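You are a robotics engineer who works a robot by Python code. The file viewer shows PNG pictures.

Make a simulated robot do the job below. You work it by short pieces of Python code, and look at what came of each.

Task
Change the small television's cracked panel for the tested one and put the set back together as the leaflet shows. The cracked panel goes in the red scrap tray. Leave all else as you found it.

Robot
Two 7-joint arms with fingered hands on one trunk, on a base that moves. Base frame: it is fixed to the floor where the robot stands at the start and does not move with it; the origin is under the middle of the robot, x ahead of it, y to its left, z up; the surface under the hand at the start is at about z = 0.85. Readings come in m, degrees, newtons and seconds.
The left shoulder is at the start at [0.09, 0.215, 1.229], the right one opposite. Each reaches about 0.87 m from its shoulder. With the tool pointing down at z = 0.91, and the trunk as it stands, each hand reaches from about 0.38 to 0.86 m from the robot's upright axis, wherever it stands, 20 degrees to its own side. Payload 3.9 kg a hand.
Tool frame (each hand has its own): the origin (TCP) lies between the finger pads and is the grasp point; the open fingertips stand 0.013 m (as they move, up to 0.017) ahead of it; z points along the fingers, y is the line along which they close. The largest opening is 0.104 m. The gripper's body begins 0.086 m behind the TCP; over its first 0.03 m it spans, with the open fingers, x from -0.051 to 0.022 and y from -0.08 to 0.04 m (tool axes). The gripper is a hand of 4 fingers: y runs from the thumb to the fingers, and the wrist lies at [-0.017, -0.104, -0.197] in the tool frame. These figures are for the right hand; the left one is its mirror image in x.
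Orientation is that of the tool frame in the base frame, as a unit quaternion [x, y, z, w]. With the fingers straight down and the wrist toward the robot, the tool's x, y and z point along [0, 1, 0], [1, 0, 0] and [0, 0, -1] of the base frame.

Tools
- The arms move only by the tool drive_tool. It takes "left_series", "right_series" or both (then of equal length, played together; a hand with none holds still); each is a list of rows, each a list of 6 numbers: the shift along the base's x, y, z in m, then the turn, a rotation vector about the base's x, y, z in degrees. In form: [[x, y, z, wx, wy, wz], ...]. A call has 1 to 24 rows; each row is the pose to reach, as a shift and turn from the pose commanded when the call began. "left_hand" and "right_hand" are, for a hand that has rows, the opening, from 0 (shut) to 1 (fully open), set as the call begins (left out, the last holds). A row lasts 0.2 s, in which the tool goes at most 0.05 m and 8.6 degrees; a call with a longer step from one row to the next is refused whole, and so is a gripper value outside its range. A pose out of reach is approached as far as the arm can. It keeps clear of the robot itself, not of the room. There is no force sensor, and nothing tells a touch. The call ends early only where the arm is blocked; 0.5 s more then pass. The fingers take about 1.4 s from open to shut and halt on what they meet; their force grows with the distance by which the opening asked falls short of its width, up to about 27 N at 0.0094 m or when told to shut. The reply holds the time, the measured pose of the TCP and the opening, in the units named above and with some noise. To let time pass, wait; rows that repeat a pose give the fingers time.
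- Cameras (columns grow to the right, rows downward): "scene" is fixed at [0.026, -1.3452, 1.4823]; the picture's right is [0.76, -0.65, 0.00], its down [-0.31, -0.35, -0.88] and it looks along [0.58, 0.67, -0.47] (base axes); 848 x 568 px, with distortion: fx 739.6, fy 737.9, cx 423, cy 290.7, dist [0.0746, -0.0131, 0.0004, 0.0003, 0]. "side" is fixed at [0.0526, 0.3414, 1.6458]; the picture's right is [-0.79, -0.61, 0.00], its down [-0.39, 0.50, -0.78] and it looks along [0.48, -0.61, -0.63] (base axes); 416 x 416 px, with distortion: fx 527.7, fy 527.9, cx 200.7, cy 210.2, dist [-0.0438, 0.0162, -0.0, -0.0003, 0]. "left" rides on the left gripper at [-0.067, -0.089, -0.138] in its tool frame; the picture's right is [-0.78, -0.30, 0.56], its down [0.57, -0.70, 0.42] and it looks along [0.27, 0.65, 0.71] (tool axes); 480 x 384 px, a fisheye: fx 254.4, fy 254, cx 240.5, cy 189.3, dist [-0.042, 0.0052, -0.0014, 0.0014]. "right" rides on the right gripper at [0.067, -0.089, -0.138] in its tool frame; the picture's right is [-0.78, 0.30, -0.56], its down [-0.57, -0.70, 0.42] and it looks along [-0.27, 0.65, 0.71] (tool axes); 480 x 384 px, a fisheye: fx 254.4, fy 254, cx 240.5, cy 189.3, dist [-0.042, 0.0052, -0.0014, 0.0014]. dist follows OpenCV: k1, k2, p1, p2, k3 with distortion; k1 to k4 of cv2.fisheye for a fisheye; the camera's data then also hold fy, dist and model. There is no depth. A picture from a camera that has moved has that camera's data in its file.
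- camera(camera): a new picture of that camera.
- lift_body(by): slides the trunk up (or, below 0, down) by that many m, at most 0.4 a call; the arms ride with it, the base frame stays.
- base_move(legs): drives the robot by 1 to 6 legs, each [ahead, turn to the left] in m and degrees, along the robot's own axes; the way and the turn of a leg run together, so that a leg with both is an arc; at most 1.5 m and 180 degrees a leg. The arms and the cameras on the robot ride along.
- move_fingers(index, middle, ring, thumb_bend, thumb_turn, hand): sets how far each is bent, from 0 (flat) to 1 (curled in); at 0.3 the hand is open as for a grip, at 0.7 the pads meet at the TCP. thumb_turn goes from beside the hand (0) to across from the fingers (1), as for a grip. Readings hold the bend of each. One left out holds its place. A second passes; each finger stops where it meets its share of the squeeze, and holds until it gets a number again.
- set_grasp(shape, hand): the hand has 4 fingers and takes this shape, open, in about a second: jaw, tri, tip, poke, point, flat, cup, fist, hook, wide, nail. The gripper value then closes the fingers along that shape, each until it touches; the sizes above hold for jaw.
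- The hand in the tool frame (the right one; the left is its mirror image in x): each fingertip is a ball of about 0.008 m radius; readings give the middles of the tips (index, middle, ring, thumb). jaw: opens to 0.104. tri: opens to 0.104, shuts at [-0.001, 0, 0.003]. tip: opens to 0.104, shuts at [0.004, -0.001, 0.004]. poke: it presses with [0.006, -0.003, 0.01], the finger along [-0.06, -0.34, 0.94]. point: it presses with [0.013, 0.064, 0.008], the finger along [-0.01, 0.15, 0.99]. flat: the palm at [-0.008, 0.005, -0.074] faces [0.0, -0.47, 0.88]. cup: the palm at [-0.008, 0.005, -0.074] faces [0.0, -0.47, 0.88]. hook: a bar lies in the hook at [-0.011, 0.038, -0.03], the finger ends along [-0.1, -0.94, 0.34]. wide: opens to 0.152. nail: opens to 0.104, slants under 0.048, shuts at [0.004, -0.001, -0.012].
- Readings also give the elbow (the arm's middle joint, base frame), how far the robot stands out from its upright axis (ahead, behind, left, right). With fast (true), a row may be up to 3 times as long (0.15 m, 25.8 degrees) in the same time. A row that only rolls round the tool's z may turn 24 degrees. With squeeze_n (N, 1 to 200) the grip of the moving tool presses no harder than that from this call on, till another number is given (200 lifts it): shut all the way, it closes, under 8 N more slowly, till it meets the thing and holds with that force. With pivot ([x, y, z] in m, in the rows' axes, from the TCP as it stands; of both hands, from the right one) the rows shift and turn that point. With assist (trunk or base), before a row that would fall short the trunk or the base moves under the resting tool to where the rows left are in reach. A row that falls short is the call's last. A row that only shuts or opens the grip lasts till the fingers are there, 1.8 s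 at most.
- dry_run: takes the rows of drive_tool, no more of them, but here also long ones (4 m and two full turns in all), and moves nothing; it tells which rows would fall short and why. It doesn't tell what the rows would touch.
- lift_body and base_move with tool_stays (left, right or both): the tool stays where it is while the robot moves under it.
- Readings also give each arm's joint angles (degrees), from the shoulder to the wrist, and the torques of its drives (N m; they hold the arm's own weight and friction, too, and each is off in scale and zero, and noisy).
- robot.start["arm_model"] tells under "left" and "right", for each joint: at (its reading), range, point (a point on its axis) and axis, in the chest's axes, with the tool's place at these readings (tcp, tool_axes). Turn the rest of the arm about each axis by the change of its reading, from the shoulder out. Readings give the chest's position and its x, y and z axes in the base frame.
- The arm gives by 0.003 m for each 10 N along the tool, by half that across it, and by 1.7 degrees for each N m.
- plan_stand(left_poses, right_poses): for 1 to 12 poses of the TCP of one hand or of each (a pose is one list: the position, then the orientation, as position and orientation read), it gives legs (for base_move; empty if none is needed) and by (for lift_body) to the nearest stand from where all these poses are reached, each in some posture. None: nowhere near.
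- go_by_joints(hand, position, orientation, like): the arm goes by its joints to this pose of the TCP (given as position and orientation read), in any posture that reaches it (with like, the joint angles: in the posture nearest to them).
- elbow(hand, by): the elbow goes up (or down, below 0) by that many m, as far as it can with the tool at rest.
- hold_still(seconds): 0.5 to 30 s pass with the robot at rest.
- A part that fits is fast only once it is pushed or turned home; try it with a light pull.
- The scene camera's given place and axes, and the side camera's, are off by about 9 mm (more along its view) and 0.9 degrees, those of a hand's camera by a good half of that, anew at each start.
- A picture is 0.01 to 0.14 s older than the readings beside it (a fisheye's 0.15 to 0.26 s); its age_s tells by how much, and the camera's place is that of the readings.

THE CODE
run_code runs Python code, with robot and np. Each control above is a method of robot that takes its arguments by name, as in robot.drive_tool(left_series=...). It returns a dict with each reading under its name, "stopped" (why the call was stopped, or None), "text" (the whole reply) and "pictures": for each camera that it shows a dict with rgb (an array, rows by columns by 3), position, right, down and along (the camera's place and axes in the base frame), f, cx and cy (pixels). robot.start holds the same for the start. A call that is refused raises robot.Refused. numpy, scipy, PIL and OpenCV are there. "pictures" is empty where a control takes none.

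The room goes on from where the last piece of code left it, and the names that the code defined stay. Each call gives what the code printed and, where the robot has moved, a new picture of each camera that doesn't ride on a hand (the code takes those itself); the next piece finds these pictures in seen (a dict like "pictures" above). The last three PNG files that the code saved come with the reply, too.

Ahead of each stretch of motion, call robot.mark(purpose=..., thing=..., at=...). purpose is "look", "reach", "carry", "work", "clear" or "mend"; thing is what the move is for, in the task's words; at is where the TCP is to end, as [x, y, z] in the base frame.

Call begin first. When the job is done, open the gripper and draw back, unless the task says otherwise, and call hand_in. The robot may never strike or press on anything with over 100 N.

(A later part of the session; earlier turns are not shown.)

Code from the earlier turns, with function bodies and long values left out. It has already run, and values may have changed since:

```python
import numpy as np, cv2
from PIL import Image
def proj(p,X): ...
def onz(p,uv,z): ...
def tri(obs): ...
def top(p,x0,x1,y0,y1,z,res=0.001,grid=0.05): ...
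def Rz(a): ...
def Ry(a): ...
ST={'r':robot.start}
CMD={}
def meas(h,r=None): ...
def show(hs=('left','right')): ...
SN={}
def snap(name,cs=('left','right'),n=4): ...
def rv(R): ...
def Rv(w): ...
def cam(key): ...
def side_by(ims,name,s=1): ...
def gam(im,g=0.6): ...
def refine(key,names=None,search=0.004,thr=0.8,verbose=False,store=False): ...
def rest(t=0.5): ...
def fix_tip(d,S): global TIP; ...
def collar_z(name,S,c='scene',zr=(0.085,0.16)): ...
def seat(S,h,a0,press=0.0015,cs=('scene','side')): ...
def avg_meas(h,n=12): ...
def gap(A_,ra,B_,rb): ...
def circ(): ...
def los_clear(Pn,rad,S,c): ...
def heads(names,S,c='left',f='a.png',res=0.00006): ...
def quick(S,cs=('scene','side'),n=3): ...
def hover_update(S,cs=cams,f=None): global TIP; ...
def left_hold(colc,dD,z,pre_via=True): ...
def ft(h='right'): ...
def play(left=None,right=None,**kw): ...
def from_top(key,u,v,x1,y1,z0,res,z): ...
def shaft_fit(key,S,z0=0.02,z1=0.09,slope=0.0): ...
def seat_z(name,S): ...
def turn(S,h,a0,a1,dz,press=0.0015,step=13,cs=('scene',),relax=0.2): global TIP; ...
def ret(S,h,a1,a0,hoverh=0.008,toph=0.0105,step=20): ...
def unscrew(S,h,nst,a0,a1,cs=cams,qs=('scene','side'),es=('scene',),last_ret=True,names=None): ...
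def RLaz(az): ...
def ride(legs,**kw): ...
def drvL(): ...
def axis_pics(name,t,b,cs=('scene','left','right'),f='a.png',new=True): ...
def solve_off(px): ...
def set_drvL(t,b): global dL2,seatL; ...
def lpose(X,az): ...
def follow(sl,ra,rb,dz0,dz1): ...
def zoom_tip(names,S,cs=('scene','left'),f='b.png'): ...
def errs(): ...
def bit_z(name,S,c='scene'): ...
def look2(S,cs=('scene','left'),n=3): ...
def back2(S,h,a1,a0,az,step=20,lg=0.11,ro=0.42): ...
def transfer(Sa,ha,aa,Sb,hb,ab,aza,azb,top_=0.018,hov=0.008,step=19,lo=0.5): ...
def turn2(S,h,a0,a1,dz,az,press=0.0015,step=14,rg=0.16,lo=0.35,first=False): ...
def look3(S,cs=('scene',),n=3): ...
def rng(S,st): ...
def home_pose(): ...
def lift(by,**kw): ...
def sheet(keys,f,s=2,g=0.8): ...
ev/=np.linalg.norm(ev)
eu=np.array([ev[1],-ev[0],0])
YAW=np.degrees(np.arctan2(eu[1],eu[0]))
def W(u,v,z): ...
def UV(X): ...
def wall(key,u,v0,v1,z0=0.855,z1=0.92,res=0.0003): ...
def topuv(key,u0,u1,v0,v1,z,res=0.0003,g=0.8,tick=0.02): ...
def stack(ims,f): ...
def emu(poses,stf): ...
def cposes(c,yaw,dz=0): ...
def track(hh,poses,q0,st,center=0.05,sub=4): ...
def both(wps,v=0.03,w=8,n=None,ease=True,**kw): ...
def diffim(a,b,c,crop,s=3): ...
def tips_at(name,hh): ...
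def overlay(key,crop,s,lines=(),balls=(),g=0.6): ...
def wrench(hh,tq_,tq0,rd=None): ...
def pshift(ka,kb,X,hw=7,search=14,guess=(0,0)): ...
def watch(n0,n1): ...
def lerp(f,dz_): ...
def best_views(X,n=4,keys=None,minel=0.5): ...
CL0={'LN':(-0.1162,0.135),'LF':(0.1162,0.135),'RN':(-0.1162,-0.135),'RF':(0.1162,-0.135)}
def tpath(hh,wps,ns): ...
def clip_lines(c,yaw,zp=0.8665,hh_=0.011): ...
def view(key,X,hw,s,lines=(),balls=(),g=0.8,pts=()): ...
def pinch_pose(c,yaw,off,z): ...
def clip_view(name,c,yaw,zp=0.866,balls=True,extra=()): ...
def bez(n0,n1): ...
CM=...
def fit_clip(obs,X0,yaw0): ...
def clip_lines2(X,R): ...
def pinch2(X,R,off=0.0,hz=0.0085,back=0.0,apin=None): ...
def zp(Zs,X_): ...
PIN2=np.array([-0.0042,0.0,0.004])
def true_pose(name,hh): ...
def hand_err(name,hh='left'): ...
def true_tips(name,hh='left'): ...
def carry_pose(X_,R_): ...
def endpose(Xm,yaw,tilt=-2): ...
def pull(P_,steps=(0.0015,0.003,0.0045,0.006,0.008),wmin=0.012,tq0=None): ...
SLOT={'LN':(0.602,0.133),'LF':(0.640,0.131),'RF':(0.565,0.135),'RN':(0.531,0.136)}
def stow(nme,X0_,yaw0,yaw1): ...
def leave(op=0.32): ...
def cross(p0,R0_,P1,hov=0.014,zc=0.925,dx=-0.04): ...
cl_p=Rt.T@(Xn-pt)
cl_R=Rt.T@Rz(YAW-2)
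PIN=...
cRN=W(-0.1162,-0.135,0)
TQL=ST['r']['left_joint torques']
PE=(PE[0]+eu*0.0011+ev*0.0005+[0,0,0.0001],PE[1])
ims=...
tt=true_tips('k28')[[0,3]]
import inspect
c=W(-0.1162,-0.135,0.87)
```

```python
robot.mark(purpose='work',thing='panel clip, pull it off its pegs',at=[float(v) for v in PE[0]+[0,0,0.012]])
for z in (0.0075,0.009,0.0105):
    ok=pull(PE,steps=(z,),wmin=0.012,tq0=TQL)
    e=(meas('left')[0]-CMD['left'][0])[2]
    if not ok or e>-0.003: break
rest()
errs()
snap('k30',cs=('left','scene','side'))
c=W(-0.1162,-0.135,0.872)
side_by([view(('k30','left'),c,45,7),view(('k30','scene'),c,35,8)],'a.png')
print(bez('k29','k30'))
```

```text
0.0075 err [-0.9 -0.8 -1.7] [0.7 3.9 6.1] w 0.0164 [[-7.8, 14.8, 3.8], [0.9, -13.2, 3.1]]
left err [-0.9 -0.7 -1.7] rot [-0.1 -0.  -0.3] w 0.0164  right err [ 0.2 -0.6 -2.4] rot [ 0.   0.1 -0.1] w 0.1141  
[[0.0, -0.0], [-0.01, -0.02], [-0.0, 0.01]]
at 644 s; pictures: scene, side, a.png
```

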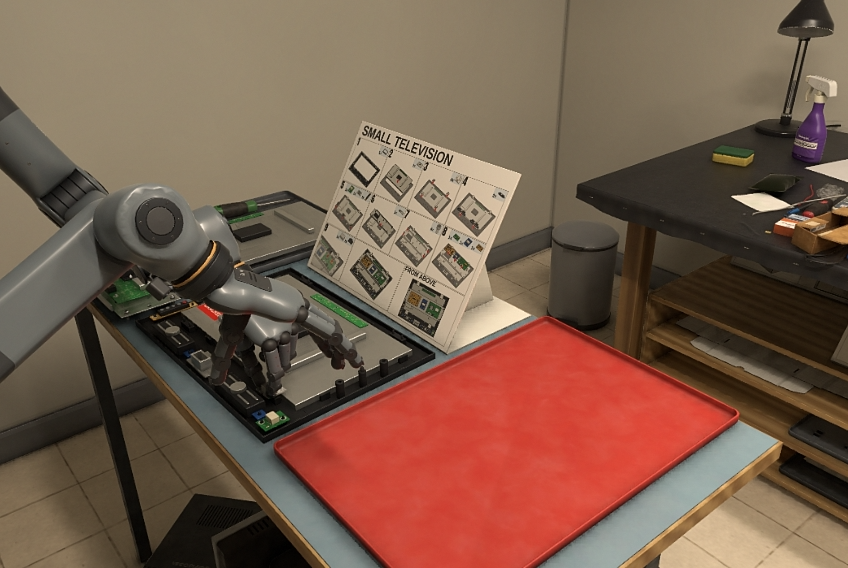

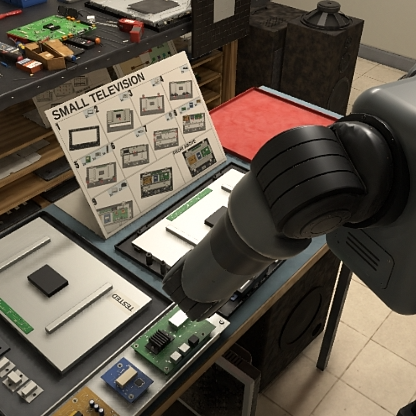

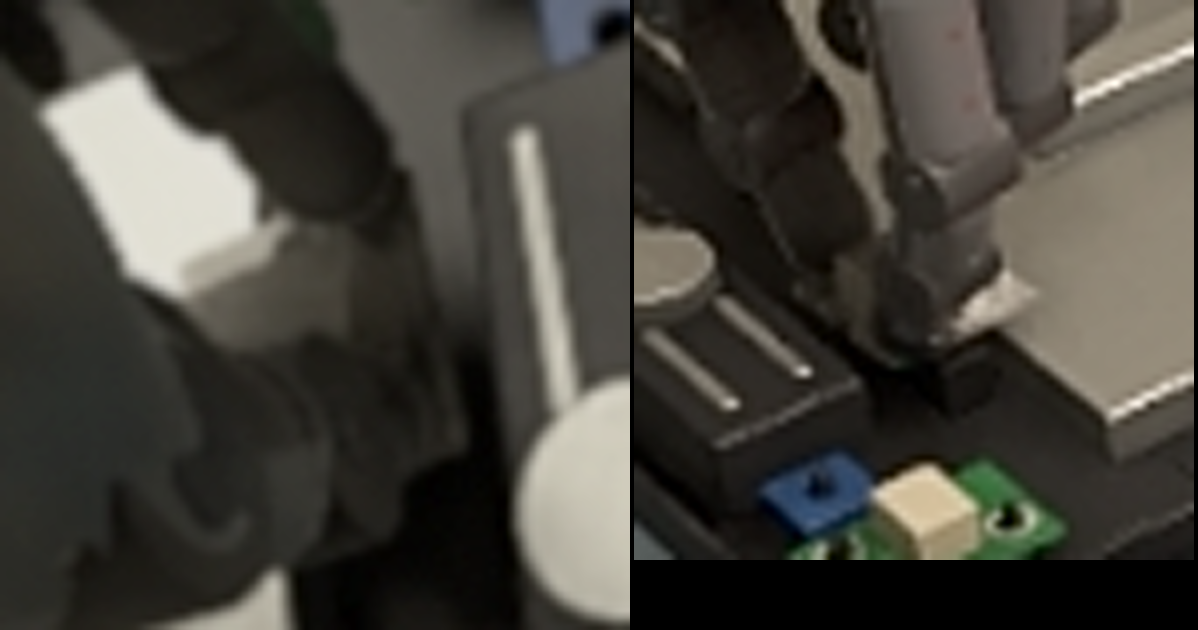

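```python
robot.mark(purpose='carry',thing='panel clip, off its pegs',at=[float(v) for v in PE[0]+[0,0,0.03]])
r=play(left=[(PE[0]+[0,0,z],PE[1]) for z in (0.011,0.017,0.025,0.030)],quiet=True); rest(); errs()
snap('k31',cs=('left','scene','side'))
refine(('k31','left'),verbose=True)
c=W(-0.1162,-0.135,0.895)
side_by([view(('k31','left'),c,45,8),view(('k31','scene'),c,35,10)],'a.png')
print(ST['r']['left_fingertips']); print(CM)
print(np.round(proj(cam(('k31','left')),c)[0])-45, np.round(proj(cam(('k31','scene')),c)[0])-35)
```

```text
left err [ 0.9  0.  -1.3] rot [-0.1 -0.  -0.2] w 0.0179  right err [-0.4  0.6 -0.8] rot [ 0.   0.1 -0.1] w 0.1141  
('k31', 'left') 2 [-1.2 -0.8  0. ] [-0.01  0.05 -0.12] med 0.16
[[-0.0085, 0.0142, 0.0036], [0.0114, -0.0036, -0.0553], [0.0301, -0.0046, -0.0626], [0.0, -0.0146, 0.0014]]
{'p+-': (0.015, -0.016, 0), 'p--': (-0.015, -0.016, 0), 'p-+': (-0.015, 0.016, 0), 'p++': (0.015, 0.016, 0), 'h+-': (0.011, -0.0058, 0.011), 'h--': (-0.011, -0.0058, 0.011), 'h-+': (-0.011, 0.0058, 0.011), 'h++': (0.011, 0.0058, 0.011), 'o-': (0, -0.011, 0), 'o+': (0, 0.011, 0), 'b+-': (0.011, -0.0058, 0), 'b--': (-0.011, -0.0058, 0), 'b-+': (-0.011, 0.0058, 0), 'b++': (0.011, 0.0058, 0)}
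[199. 193.] [234. 339.]
at 646 s; pictures: scene, side, a.png
```

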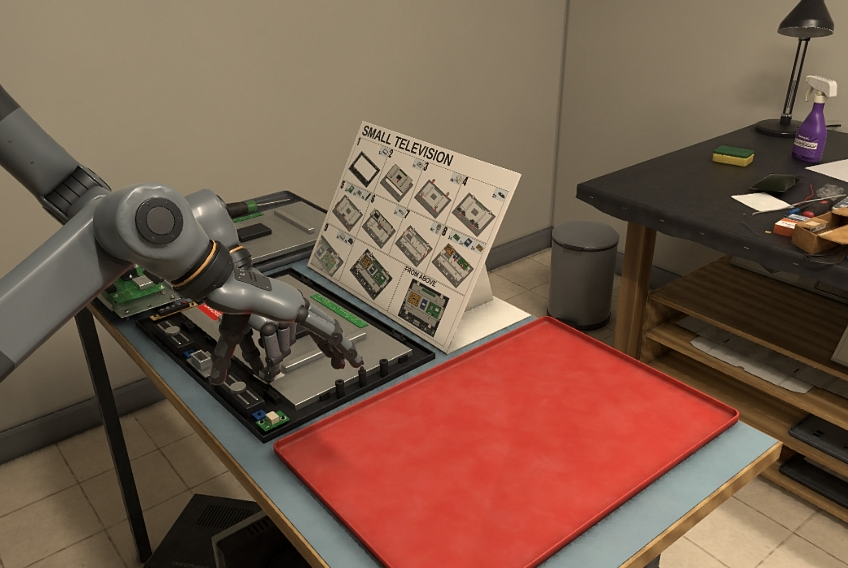

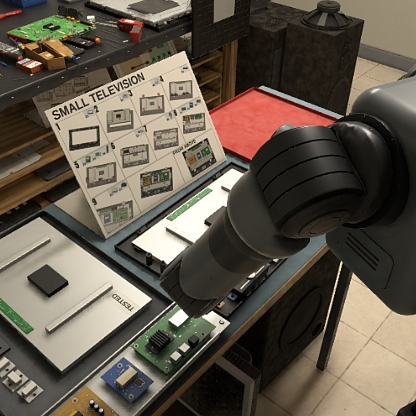

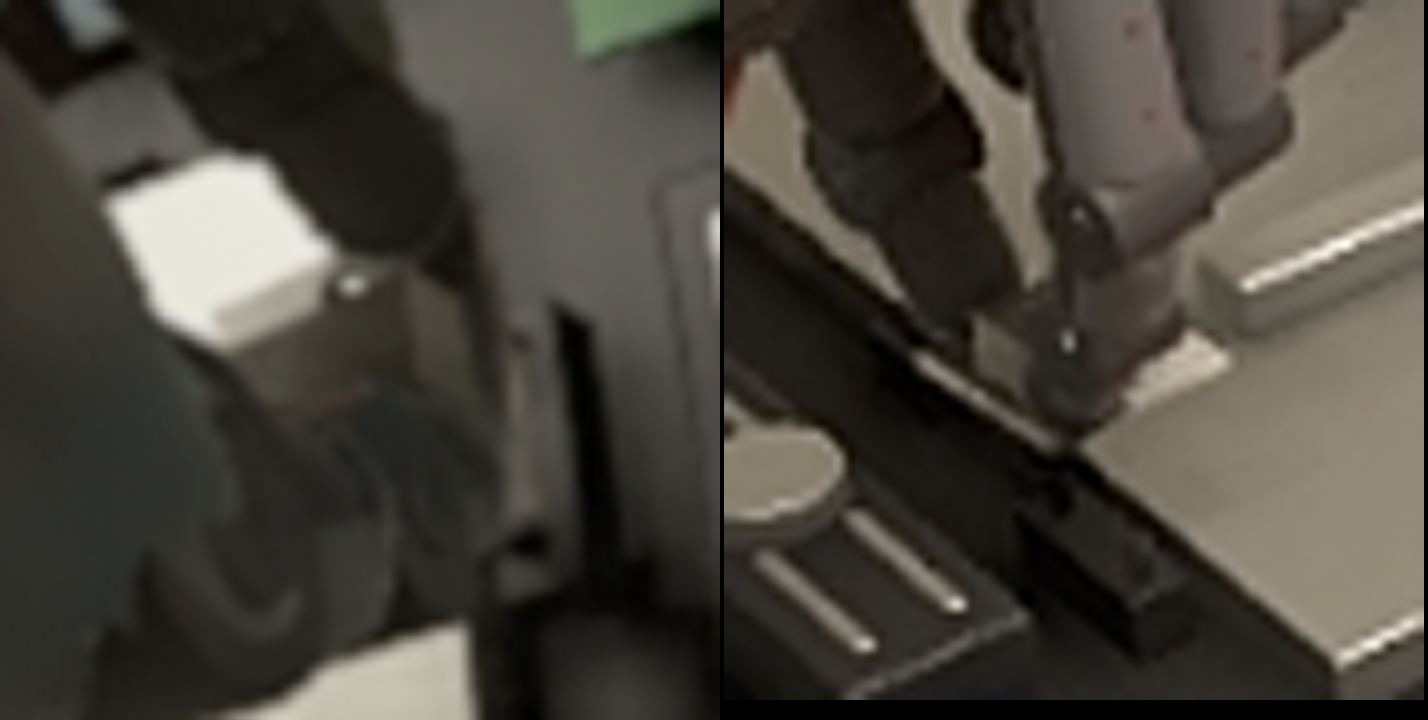

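```python
pt,Rt=true_pose('k31','left')
X0=W(-0.1162,-0.135,0.866)+[0,0,0.030-0.0013-0.001]
L=clip_lines2(X0,Rz(YAW))
c=W(-0.1162,-0.135,0.895)
side_by([view(('k31','left'),c,45,8,lines=L,balls=true_tips('k31')[[0,3]]),view(('k31','scene'),c,35,10,lines=L,balls=true_tips('k31')[[0,3]])],'a.png')
side_by([view(('k31','left'),c,45,10,g=0.5),view(('k31','scene'),c,25,18,g=0.55)],'b.png')
print(pt,true_tips('k31'))
```

```text
[ 0.44641808 -0.54181867  0.90593665] [[ 0.4417663  -0.55770936  0.90237336]
 [ 0.45658233 -0.53534689  0.96121607]
 [ 0.47443263 -0.52965366  0.96849165]
 [ 0.44273967 -0.52769237  0.90450947]]
at 646 s; pictures: a.png, b.png
```

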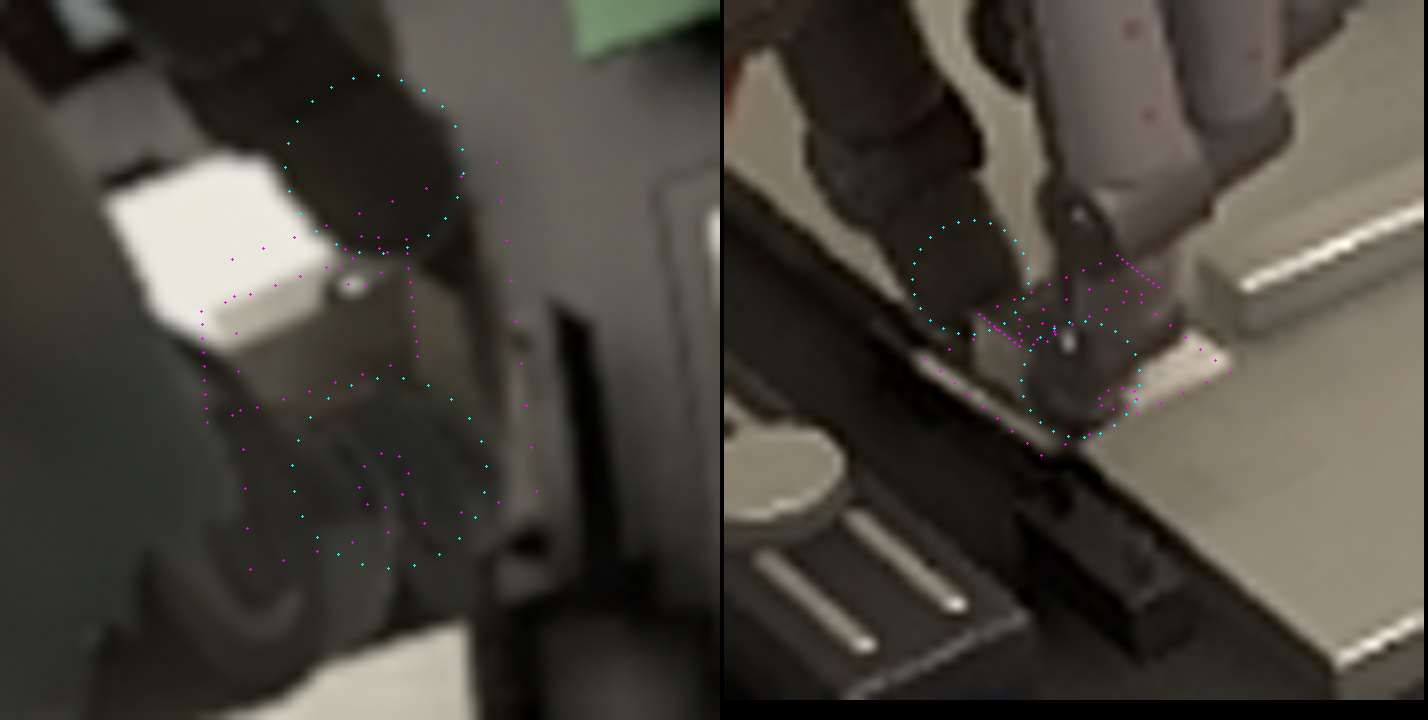

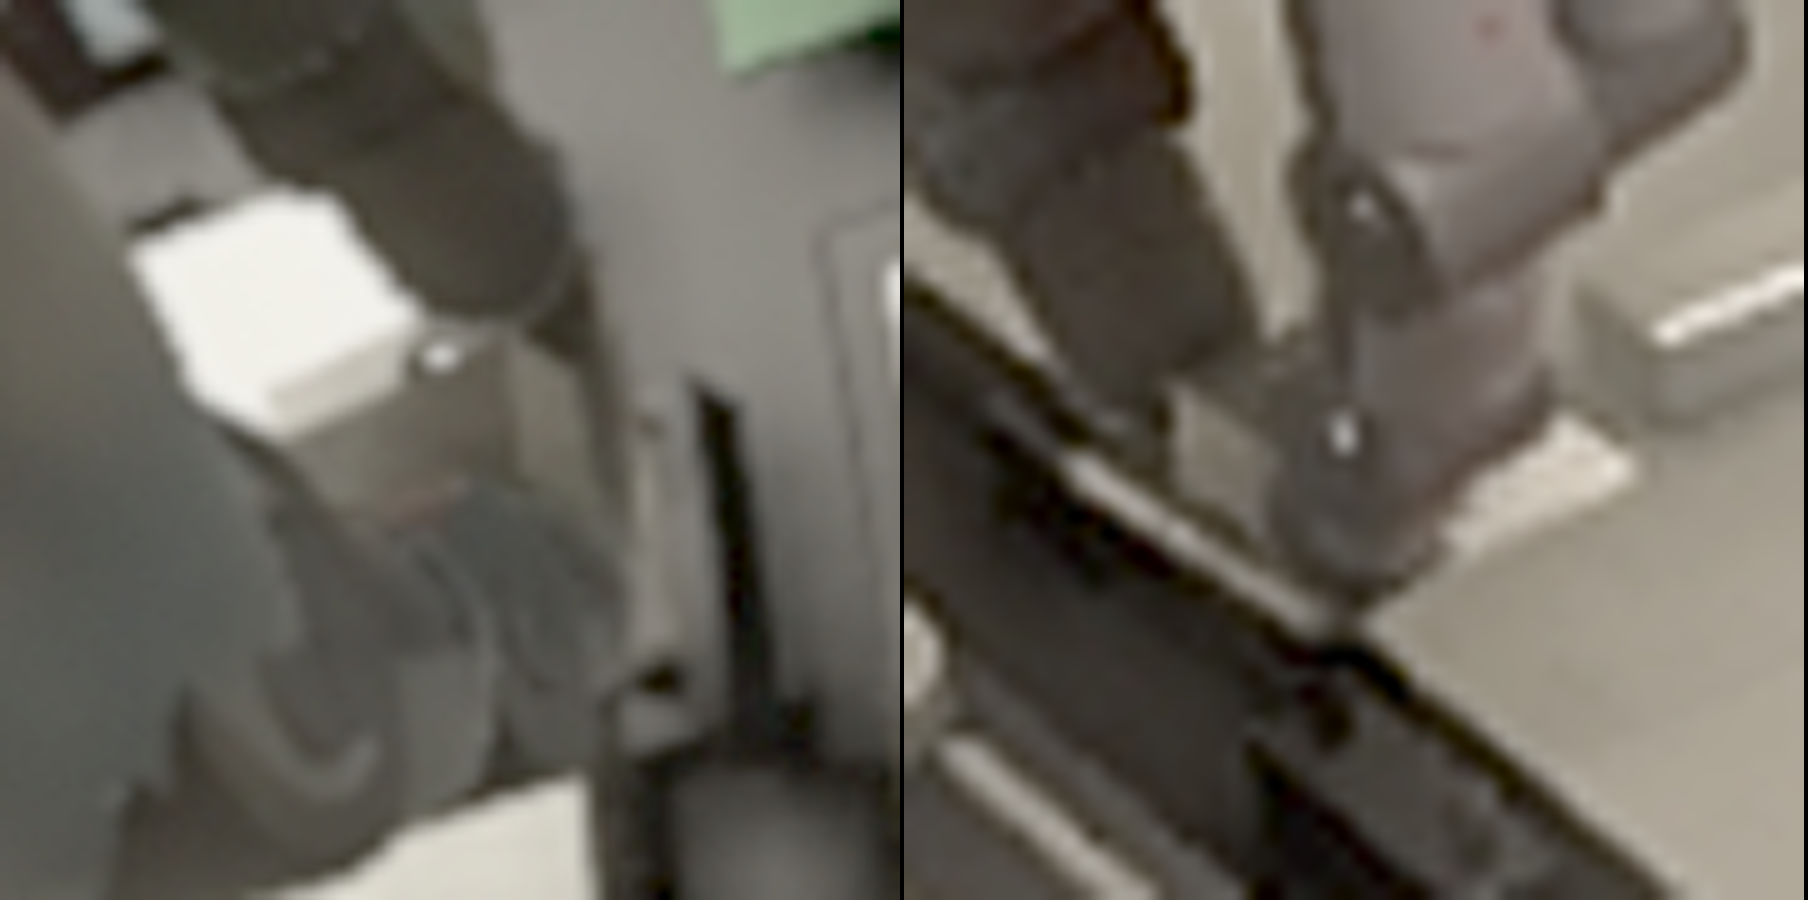

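```python
oL=np.round(proj(cam(('k31','left')),c)[0])-45; oS=np.round(proj(cam(('k31','scene')),c)[0])-25
obs=[((('k31','scene'),oS,18,904),{'h-+':(1170,378),'p+-':(1635,462),'p-+':(1065,447),'p--':(1335,622),'b-+':(1178,480)},1.0),
     ((('k31','left'),oL,10,0),{'h-+':(522,468),'h+-':(255,390)},0.4)]
Xc,Rc=fit_clip(obs,X0,YAW)
L=clip_lines2(Xc,Rc)
side_by([view(('k31','left'),c,45,10,g=0.5,lines=L),view(('k31','scene'),c,25,18,g=0.55,lines=L)],'a.png')
ks=[k for k in SN if k[1]=='left' and str(k[0]).startswith('k')]
print([(k[0],np.round(SN[k]['rd']['left_position'],2).tolist()) for k in ks])
Image.fromarray(top(cam(('k31','side')),0.38,0.80,-0.05,0.22,0.8565,res=0.0005)).save('b.png')
```

```text
clip at [ 0.4499 -0.5406  0.8947] [-0.1158 -0.1327  0.8947] rot [ 4.2 -1.8  5.4] rms 0.56
[('k1', [0.46, -0.28, 0.97]), ('k2', [0.47, -0.27, 0.9]), ('k3', [0.47, -0.27, 0.88]), ('k4', [0.47, -0.27, 0.88]), ('k6', [0.47, -0.27, 0.91]), ('k7', [0.45, -0.24, 0.9]), ('k8', [0.45, -0.24, 0.9]), ('k9', [0.45, -0.24, 0.89]), ('k10', [0.45, -0.24, 0.88]), ('k11', [0.45, -0.24, 0.89]), ('k12', [0.6, 0.13, 0.88]), ('k13', [0.6, 0.13, 0.89]), ('k14', [0.69, -0.27, 0.89]), ('k15', [0.69, -0.27, 0.88]), ('k16', [0.69, -0.27, 0.89]), ('k17', [0.65, 0.13, 0.87]), ('k18', [0.68, -0.55, 0.89]), ('k19', [0.68, -0.54, 0.88]), ('k20', [0.68, -0.54, 0.88]), ('k21', [0.68, -0.54, 0.89]), ('k22', [0.57, 0.06, 0.93]), ('k23', [0.45, -0.54, 0.89]), ('k24', [0.45, -0.54, 0.88]), ('k25', [0.45, -0.54, 0.88]), ('k26', [0.45, -0.54, 0.88]), ('k27', [0.45, -0.54, 0.88]), ('k28', [0.45, -0.54, 0.88]), ('k29', [0.45, -0.54, 0.88]), ('k30', [0.45, -0.54, 0.88]), ('k31', [0.45, -0.54, 0.91])]
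at 646 s; pictures: a.png, b.png
```

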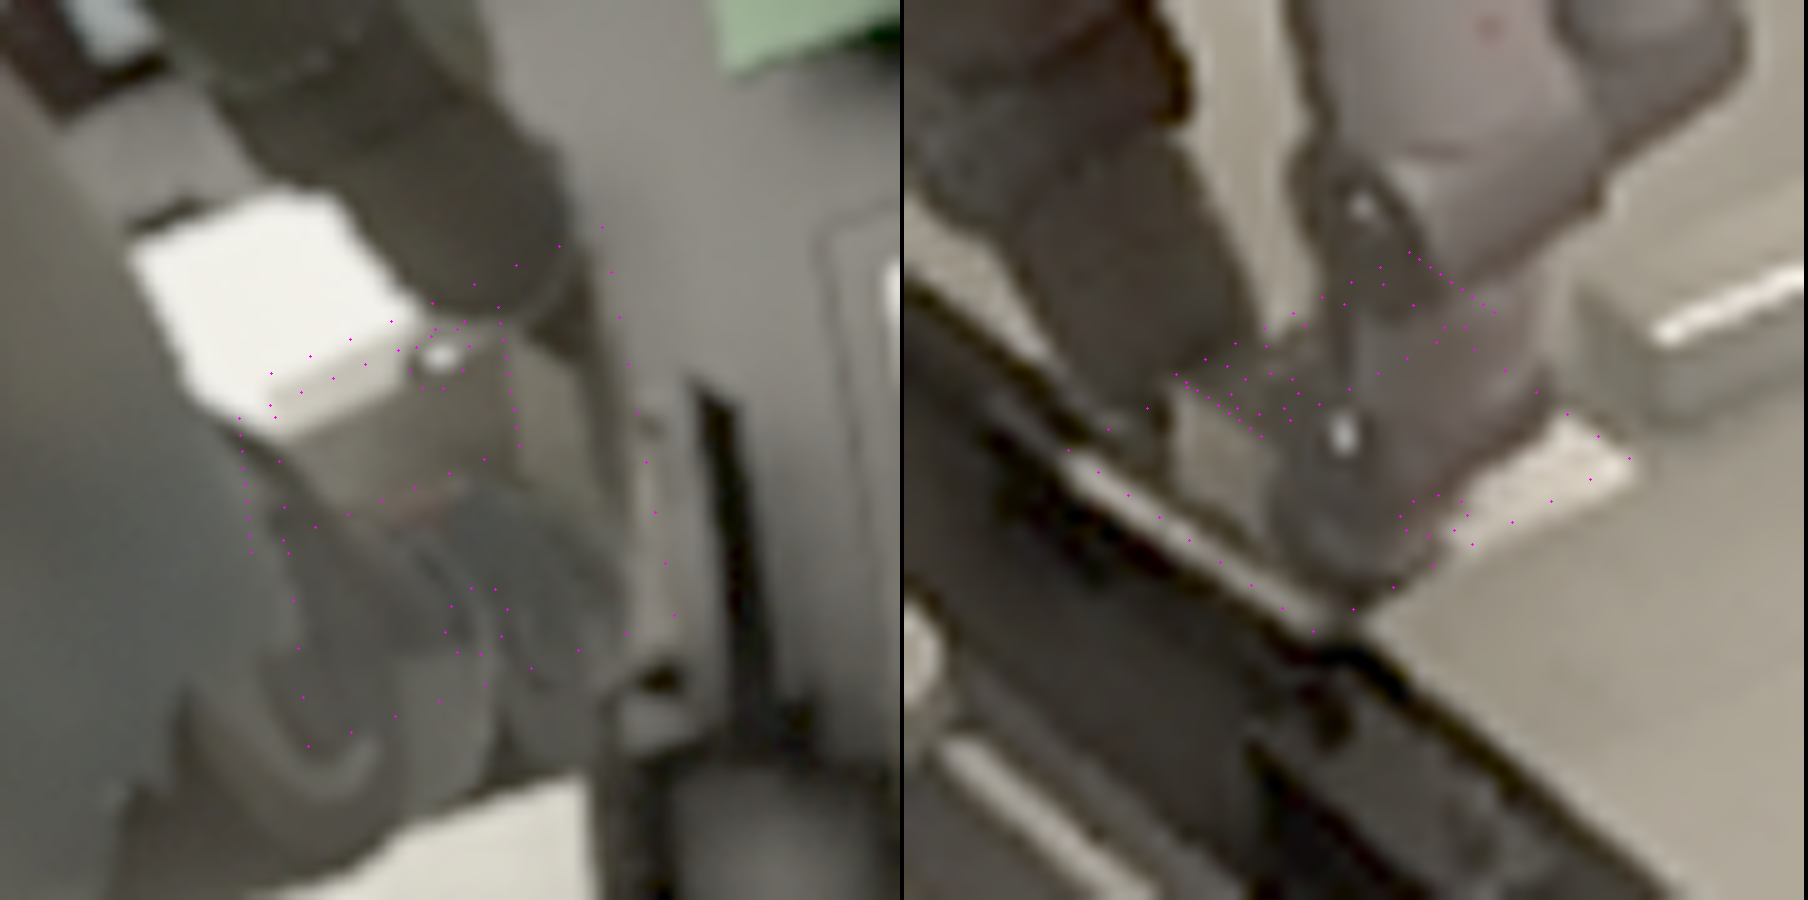

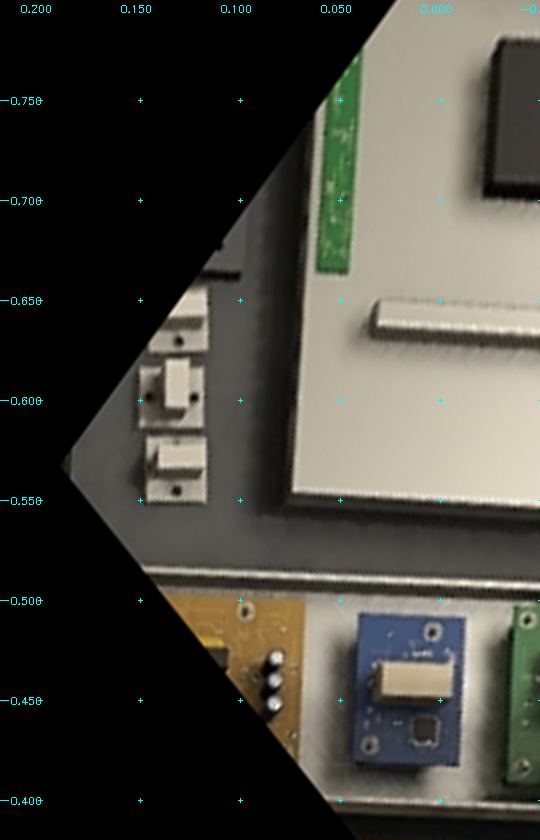

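```python
pm,Rm=meas('left',SN['k31','left']['rd'])
cl_p=Rm.T@(Xc-pt); cl_R=Rm.T@(Rv(0.6*rv(Rc@Rz(YAW).T))@Rz(YAW))
print(cl_p)
SLOT['RN']=(0.5305,0.0985)
X0_=CMD['left'][0]+CMD['left'][1]@cl_p
ok=stow('RN',X0_,YAW+3,-2.6)
print(ok); rest(); errs()
snap('k32',cs=('left','side'))
c=np.array([0.5305,0.0985,0.862])
side_by([view(('k32','left'),c,70,6),view(('k32','side'),c,45,9)],'a.png')
```

```text
[ 0.00368537 -0.0003661   0.01125836]
left err [-1.7  0.  -1.6] rot [-0.5 -0.1  0.2] w 0.0006  right err [-0.6  0.7 -0.8] rot [-0.  -0.1 -0.1] w 0.1141  
[[-6.8, 7.7, 5.1], [10.8, -3.5, -46.6], [29.8, -6.8, -53.6], [-0.1, -10.0, 2.0]] [0.69, 0.93, 0.95, 0.7, 1.0] 0.0006
False
left err [-1.7  0.  -1.6] rot [-0.5 -0.1  0.2] w 0.0007  right err [-0.4  0.7 -0.7] rot [-0.  -0.1 -0.1] w 0.1141
at 651 s; pictures: scene, side, a.png
```

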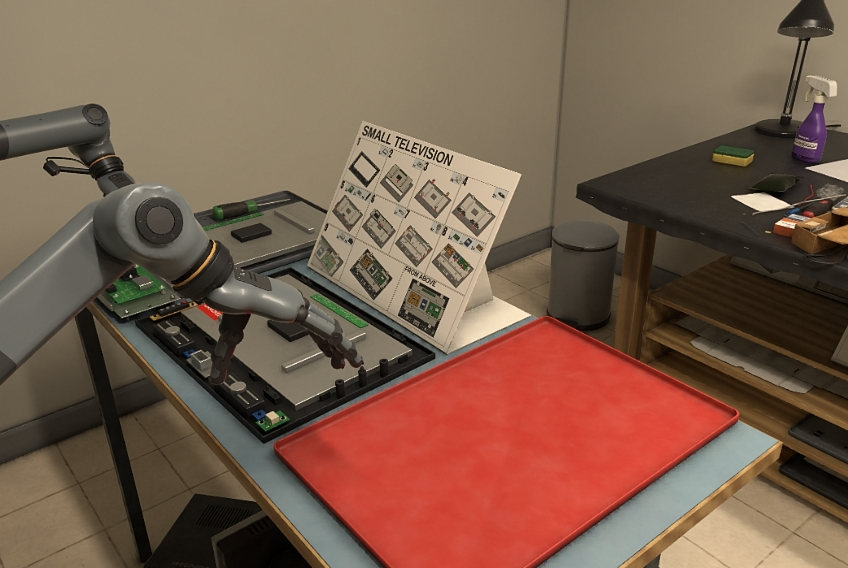

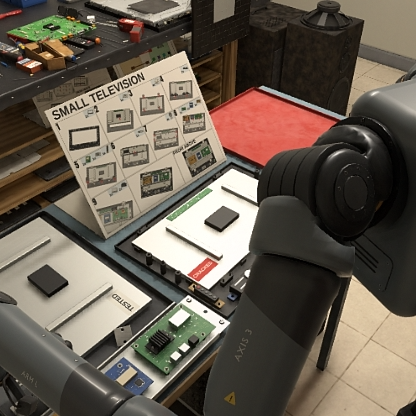

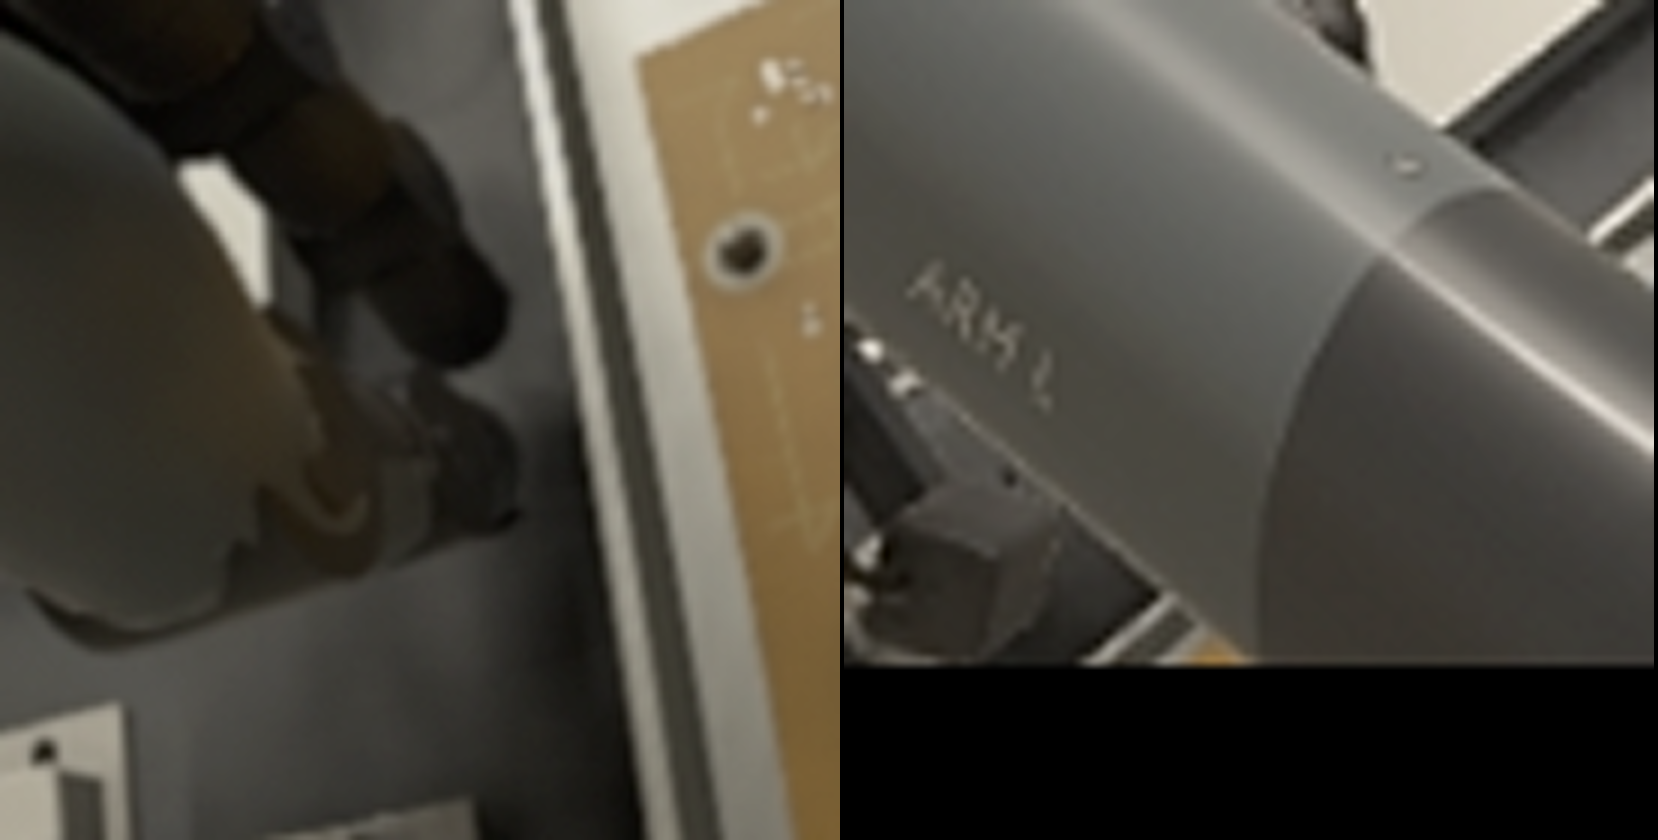

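```python
snap('k32',cs=('left','side','scene','right'),n=6)
ps=cam(('k32','side'))
Xd=onz(ps,np.array([[123,333.]]),0.865)[0]; print(Xd)
refine(('k32','left'),verbose=True)
side_by([view(('k32','side'),Xd,28,15),view(('k32','scene'),Xd,28,15)],'a.png')
side_by([gam(cam(('k32','left'))['rgb'],0.7),gam(cam(('k32','right'))['rgb'],0.7)],'b.png',2)
print(proj(cam(('k32','left')),Xd),proj(cam(('k32','right')),Xd))
```

```text
[ 0.52207079 -0.04512489  0.865     ]
('k32', 'left') 21 [-0.8  0.1 -0.4] [ 0.02 -0.01 -0.04] med 0.09
[[230.62291095 118.34711593]] [[-124.9743024   88.8436415]]
at 651 s; pictures: a.png, b.png
```

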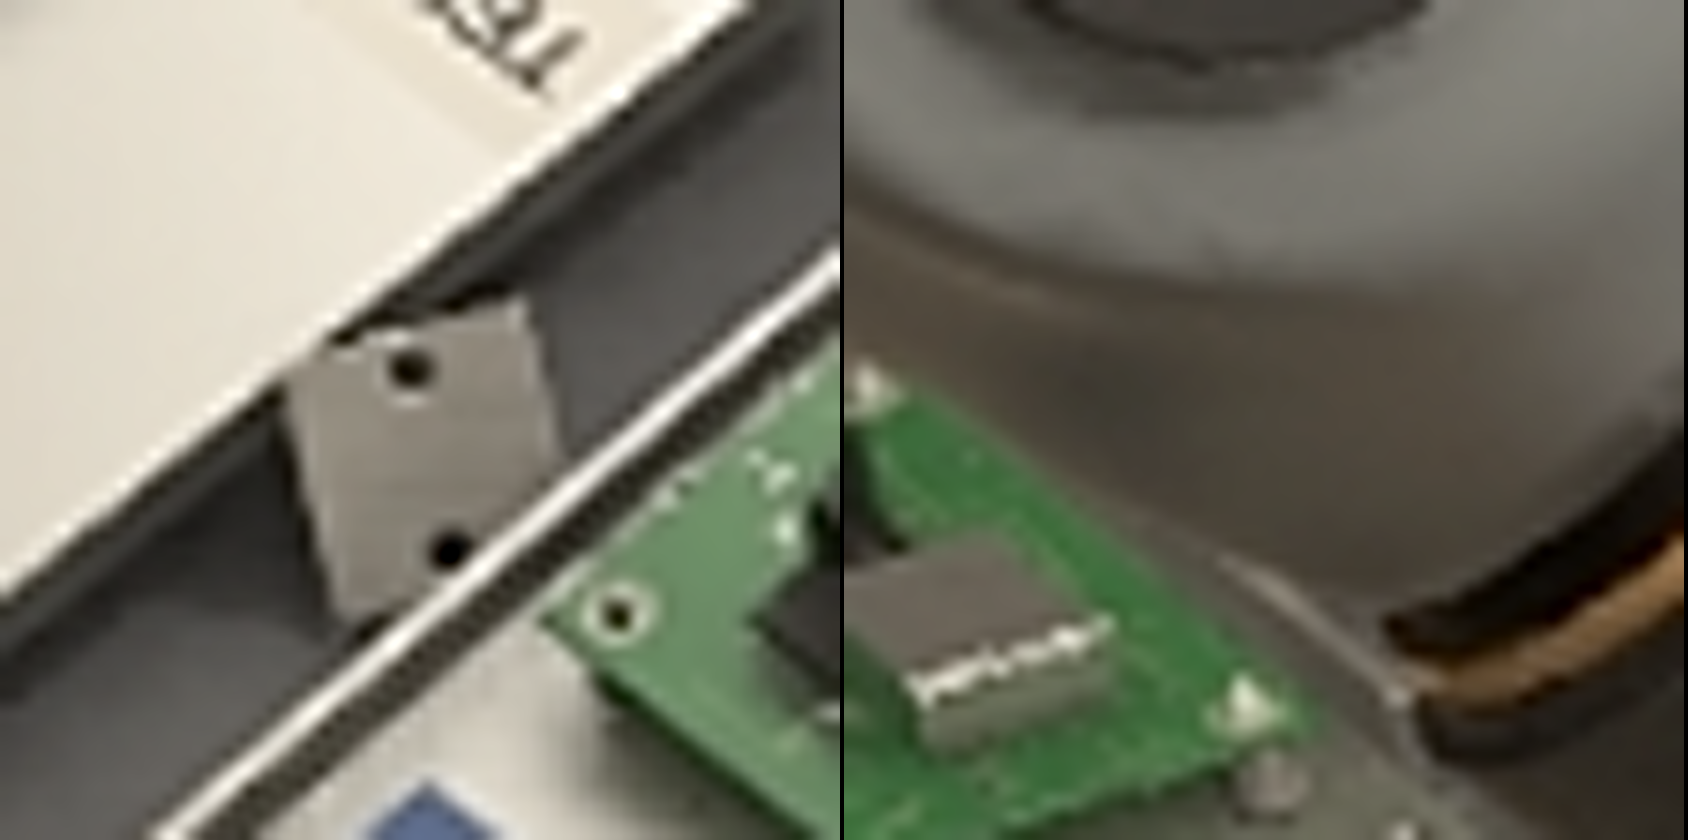

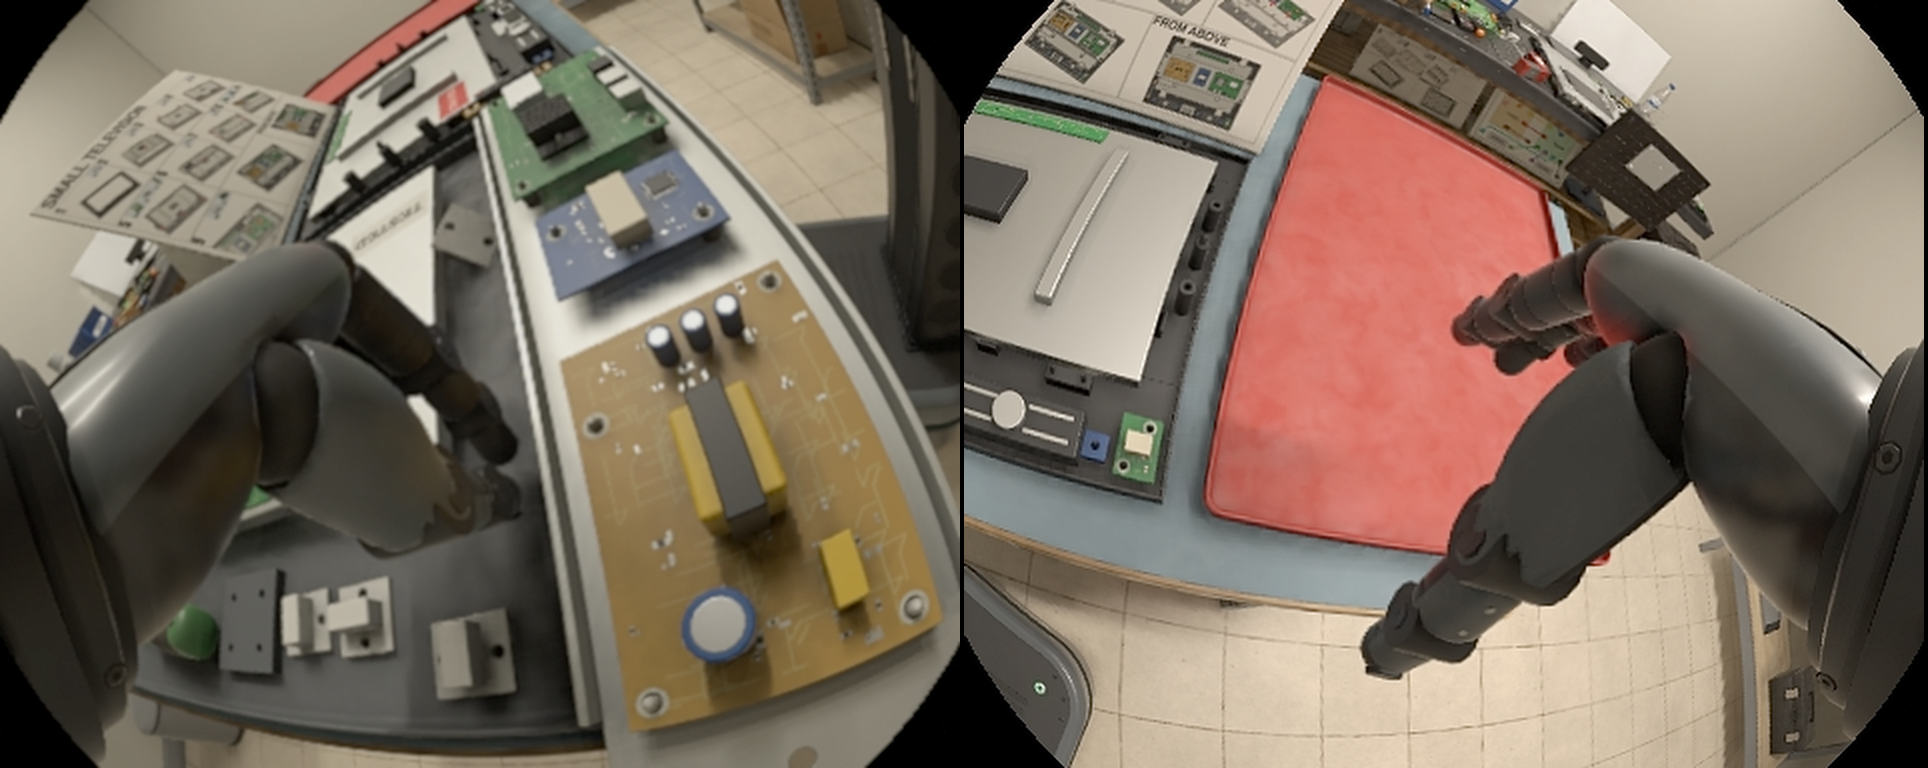

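```python
oS=np.round(proj(cam(('k32','side')),Xd)[0])-28; oL=np.round(proj(cam(('k32','left')),Xd)[0])-28
side_by([view(('k32','side'),Xd,28,15,g=0.7),view(('k32','left'),Xd,28,15,g=0.7)],'a.png')
L=[]
for cc,yw in(((0.640,0.132),90),((0.602,0.133),0),((0.565,0.135),90)): L+=clip_lines(cc,yw,0.8565)
Image.fromarray(view(('k32','left'),[0.59,0.135,0.86],70,8,lines=L)).save('b.png')
print(oS,oL)
```

```text
[ 95. 305.] [203.  90.]
at 651 s; pictures: a.png, b.png
```

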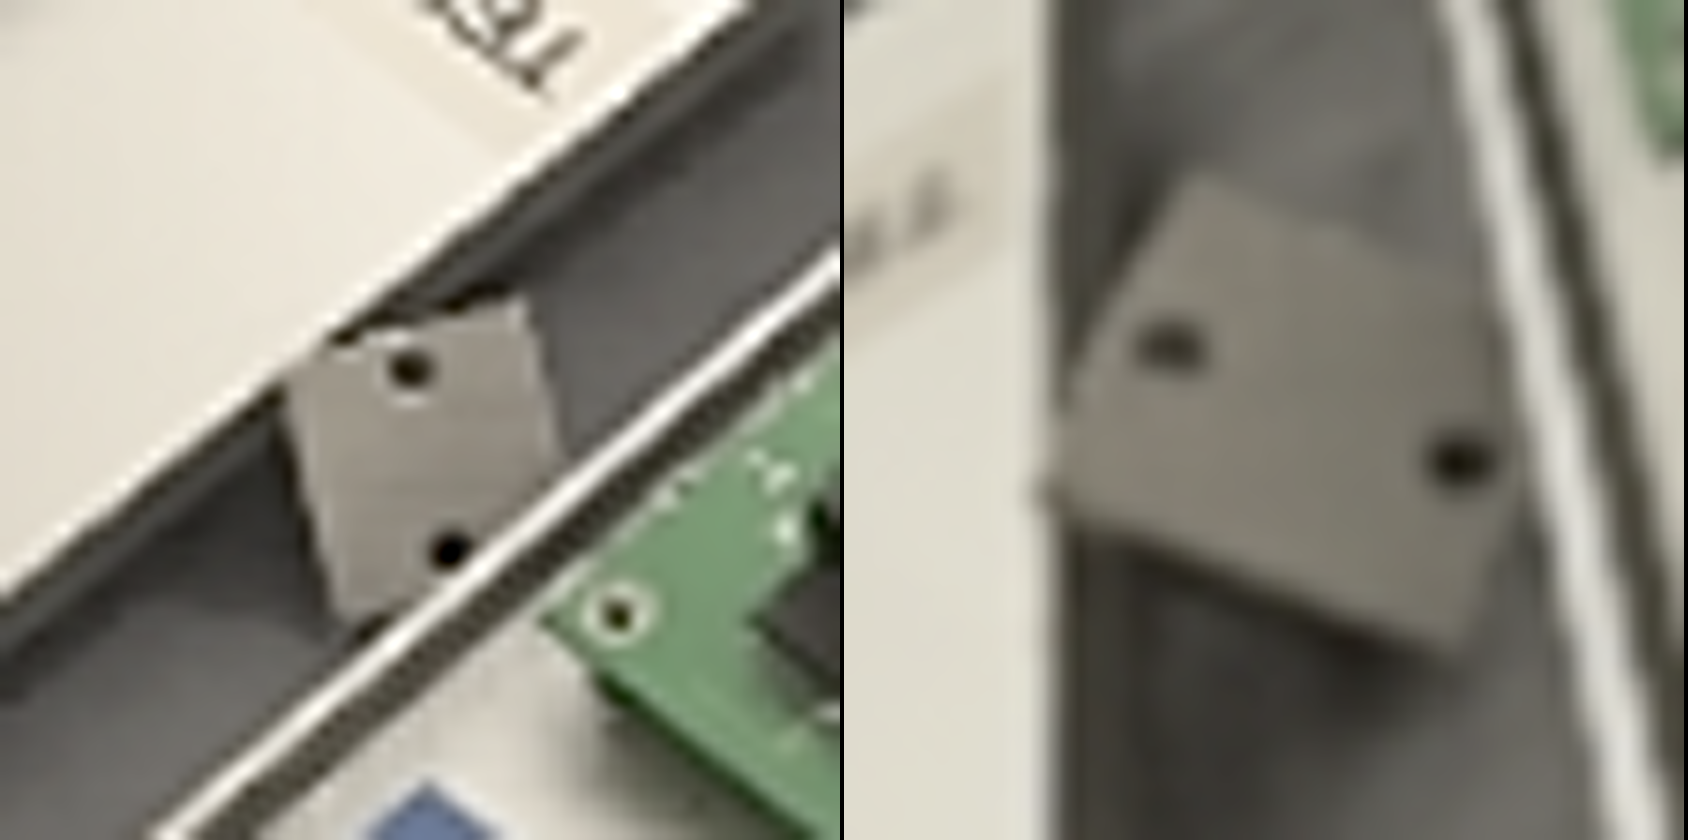

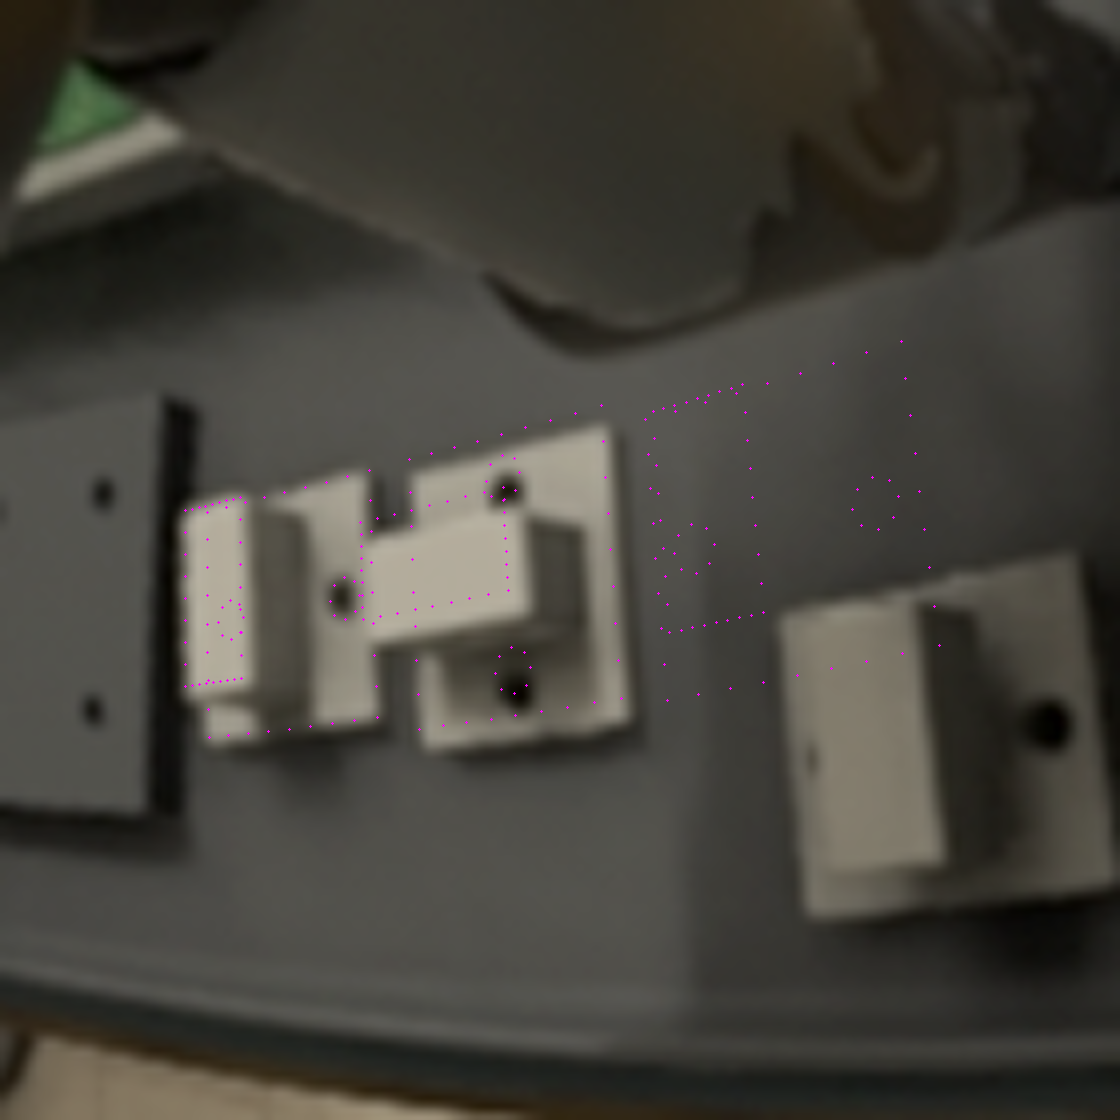

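```python
pl=cam(('k32','left')); o=np.round(proj(pl,np.array([0.59,0.135,0.86]))[0])-70
f=lambda P_:(np.array(P_,float)+0.5)/8-0.5+o
for nme,P_ in(('LN',[(410,472),(610,425),(632,722),(425,748)]),('RF',[(1078,550),(1117,880),(808,917)]),('LF',[(368,470),(380,720),(208,745)])):
    print(nme,np.round(onz(pl,f(P_),0.8565),4).tolist())
fs=lambda P_:(np.array(P_,float)+0.5)/15-0.5+oS; fl=lambda P_:(np.array(P_,float)-[844,0]+0.5)/15-0.5+oL
pairs={'holeFar':((410,370),(1170,347)),'holeNear':((452,552),(1460,462)),'cFR':((524,297),(1190,170)),'cFL':((282,378),(1038,490)),'cNL':((338,618),(1456,645))}
Q={}
for k,(a_,b_) in pairs.items():
    Q[k],e=tri([(cam(('k32','side')),fs(a_)),(pl,fl(b_))]); print(k,np.round(Q[k],4),e)
print(np.linalg.norm(Q['holeFar']-Q['holeNear']),np.linalg.norm(Q['cFR']-Q['cFL']),np.linalg.norm(Q['cNL']-Q['cFL']))
a_=cam(('k31','side'))['rgb']; b_=cam(('k32','side'))['rgb']
side_by([gam(a_[200:,:240],0.7),gam(b_[200:,:240],0.7)],'a.png',4)
```

```text
LN [[0.6169, 0.1185, 0.8565], [0.5859, 0.1195, 0.8565], [0.5858, 0.1517, 0.8565], [0.6163, 0.1513, 0.8565]]
RF [[0.5337, 0.1444, 0.8565], [0.5349, 0.1744, 0.8565], [0.5668, 0.1738, 0.8565]]
LF [[0.6243, 0.1169, 0.8565], [0.6235, 0.1474, 0.8565], [0.6562, 0.148, 0.8565]]
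holeFar [ 0.5229 -0.0445  0.8759] [array([0., 0.]), array([-0.,  0.])]
holeNear [ 0.51   -0.0363  0.8598] [array([0., 0.]), array([-0., -0.])]
cFR [ 0.5172 -0.0588  0.8797] [array([0.1, 0.1]), array([-0.2,  0. ])]
cFL [ 0.5329 -0.033   0.8784] [array([-0.1, -0.2]), array([ 0.4, -0. ])]
cNL [ 0.5152 -0.0223  0.8566] [array([0.2, 0.3]), array([-0.5, -0. ])]
0.022217954871334013 0.030210066977611708 0.030051414760794586
at 651 s; pictures: a.png
```

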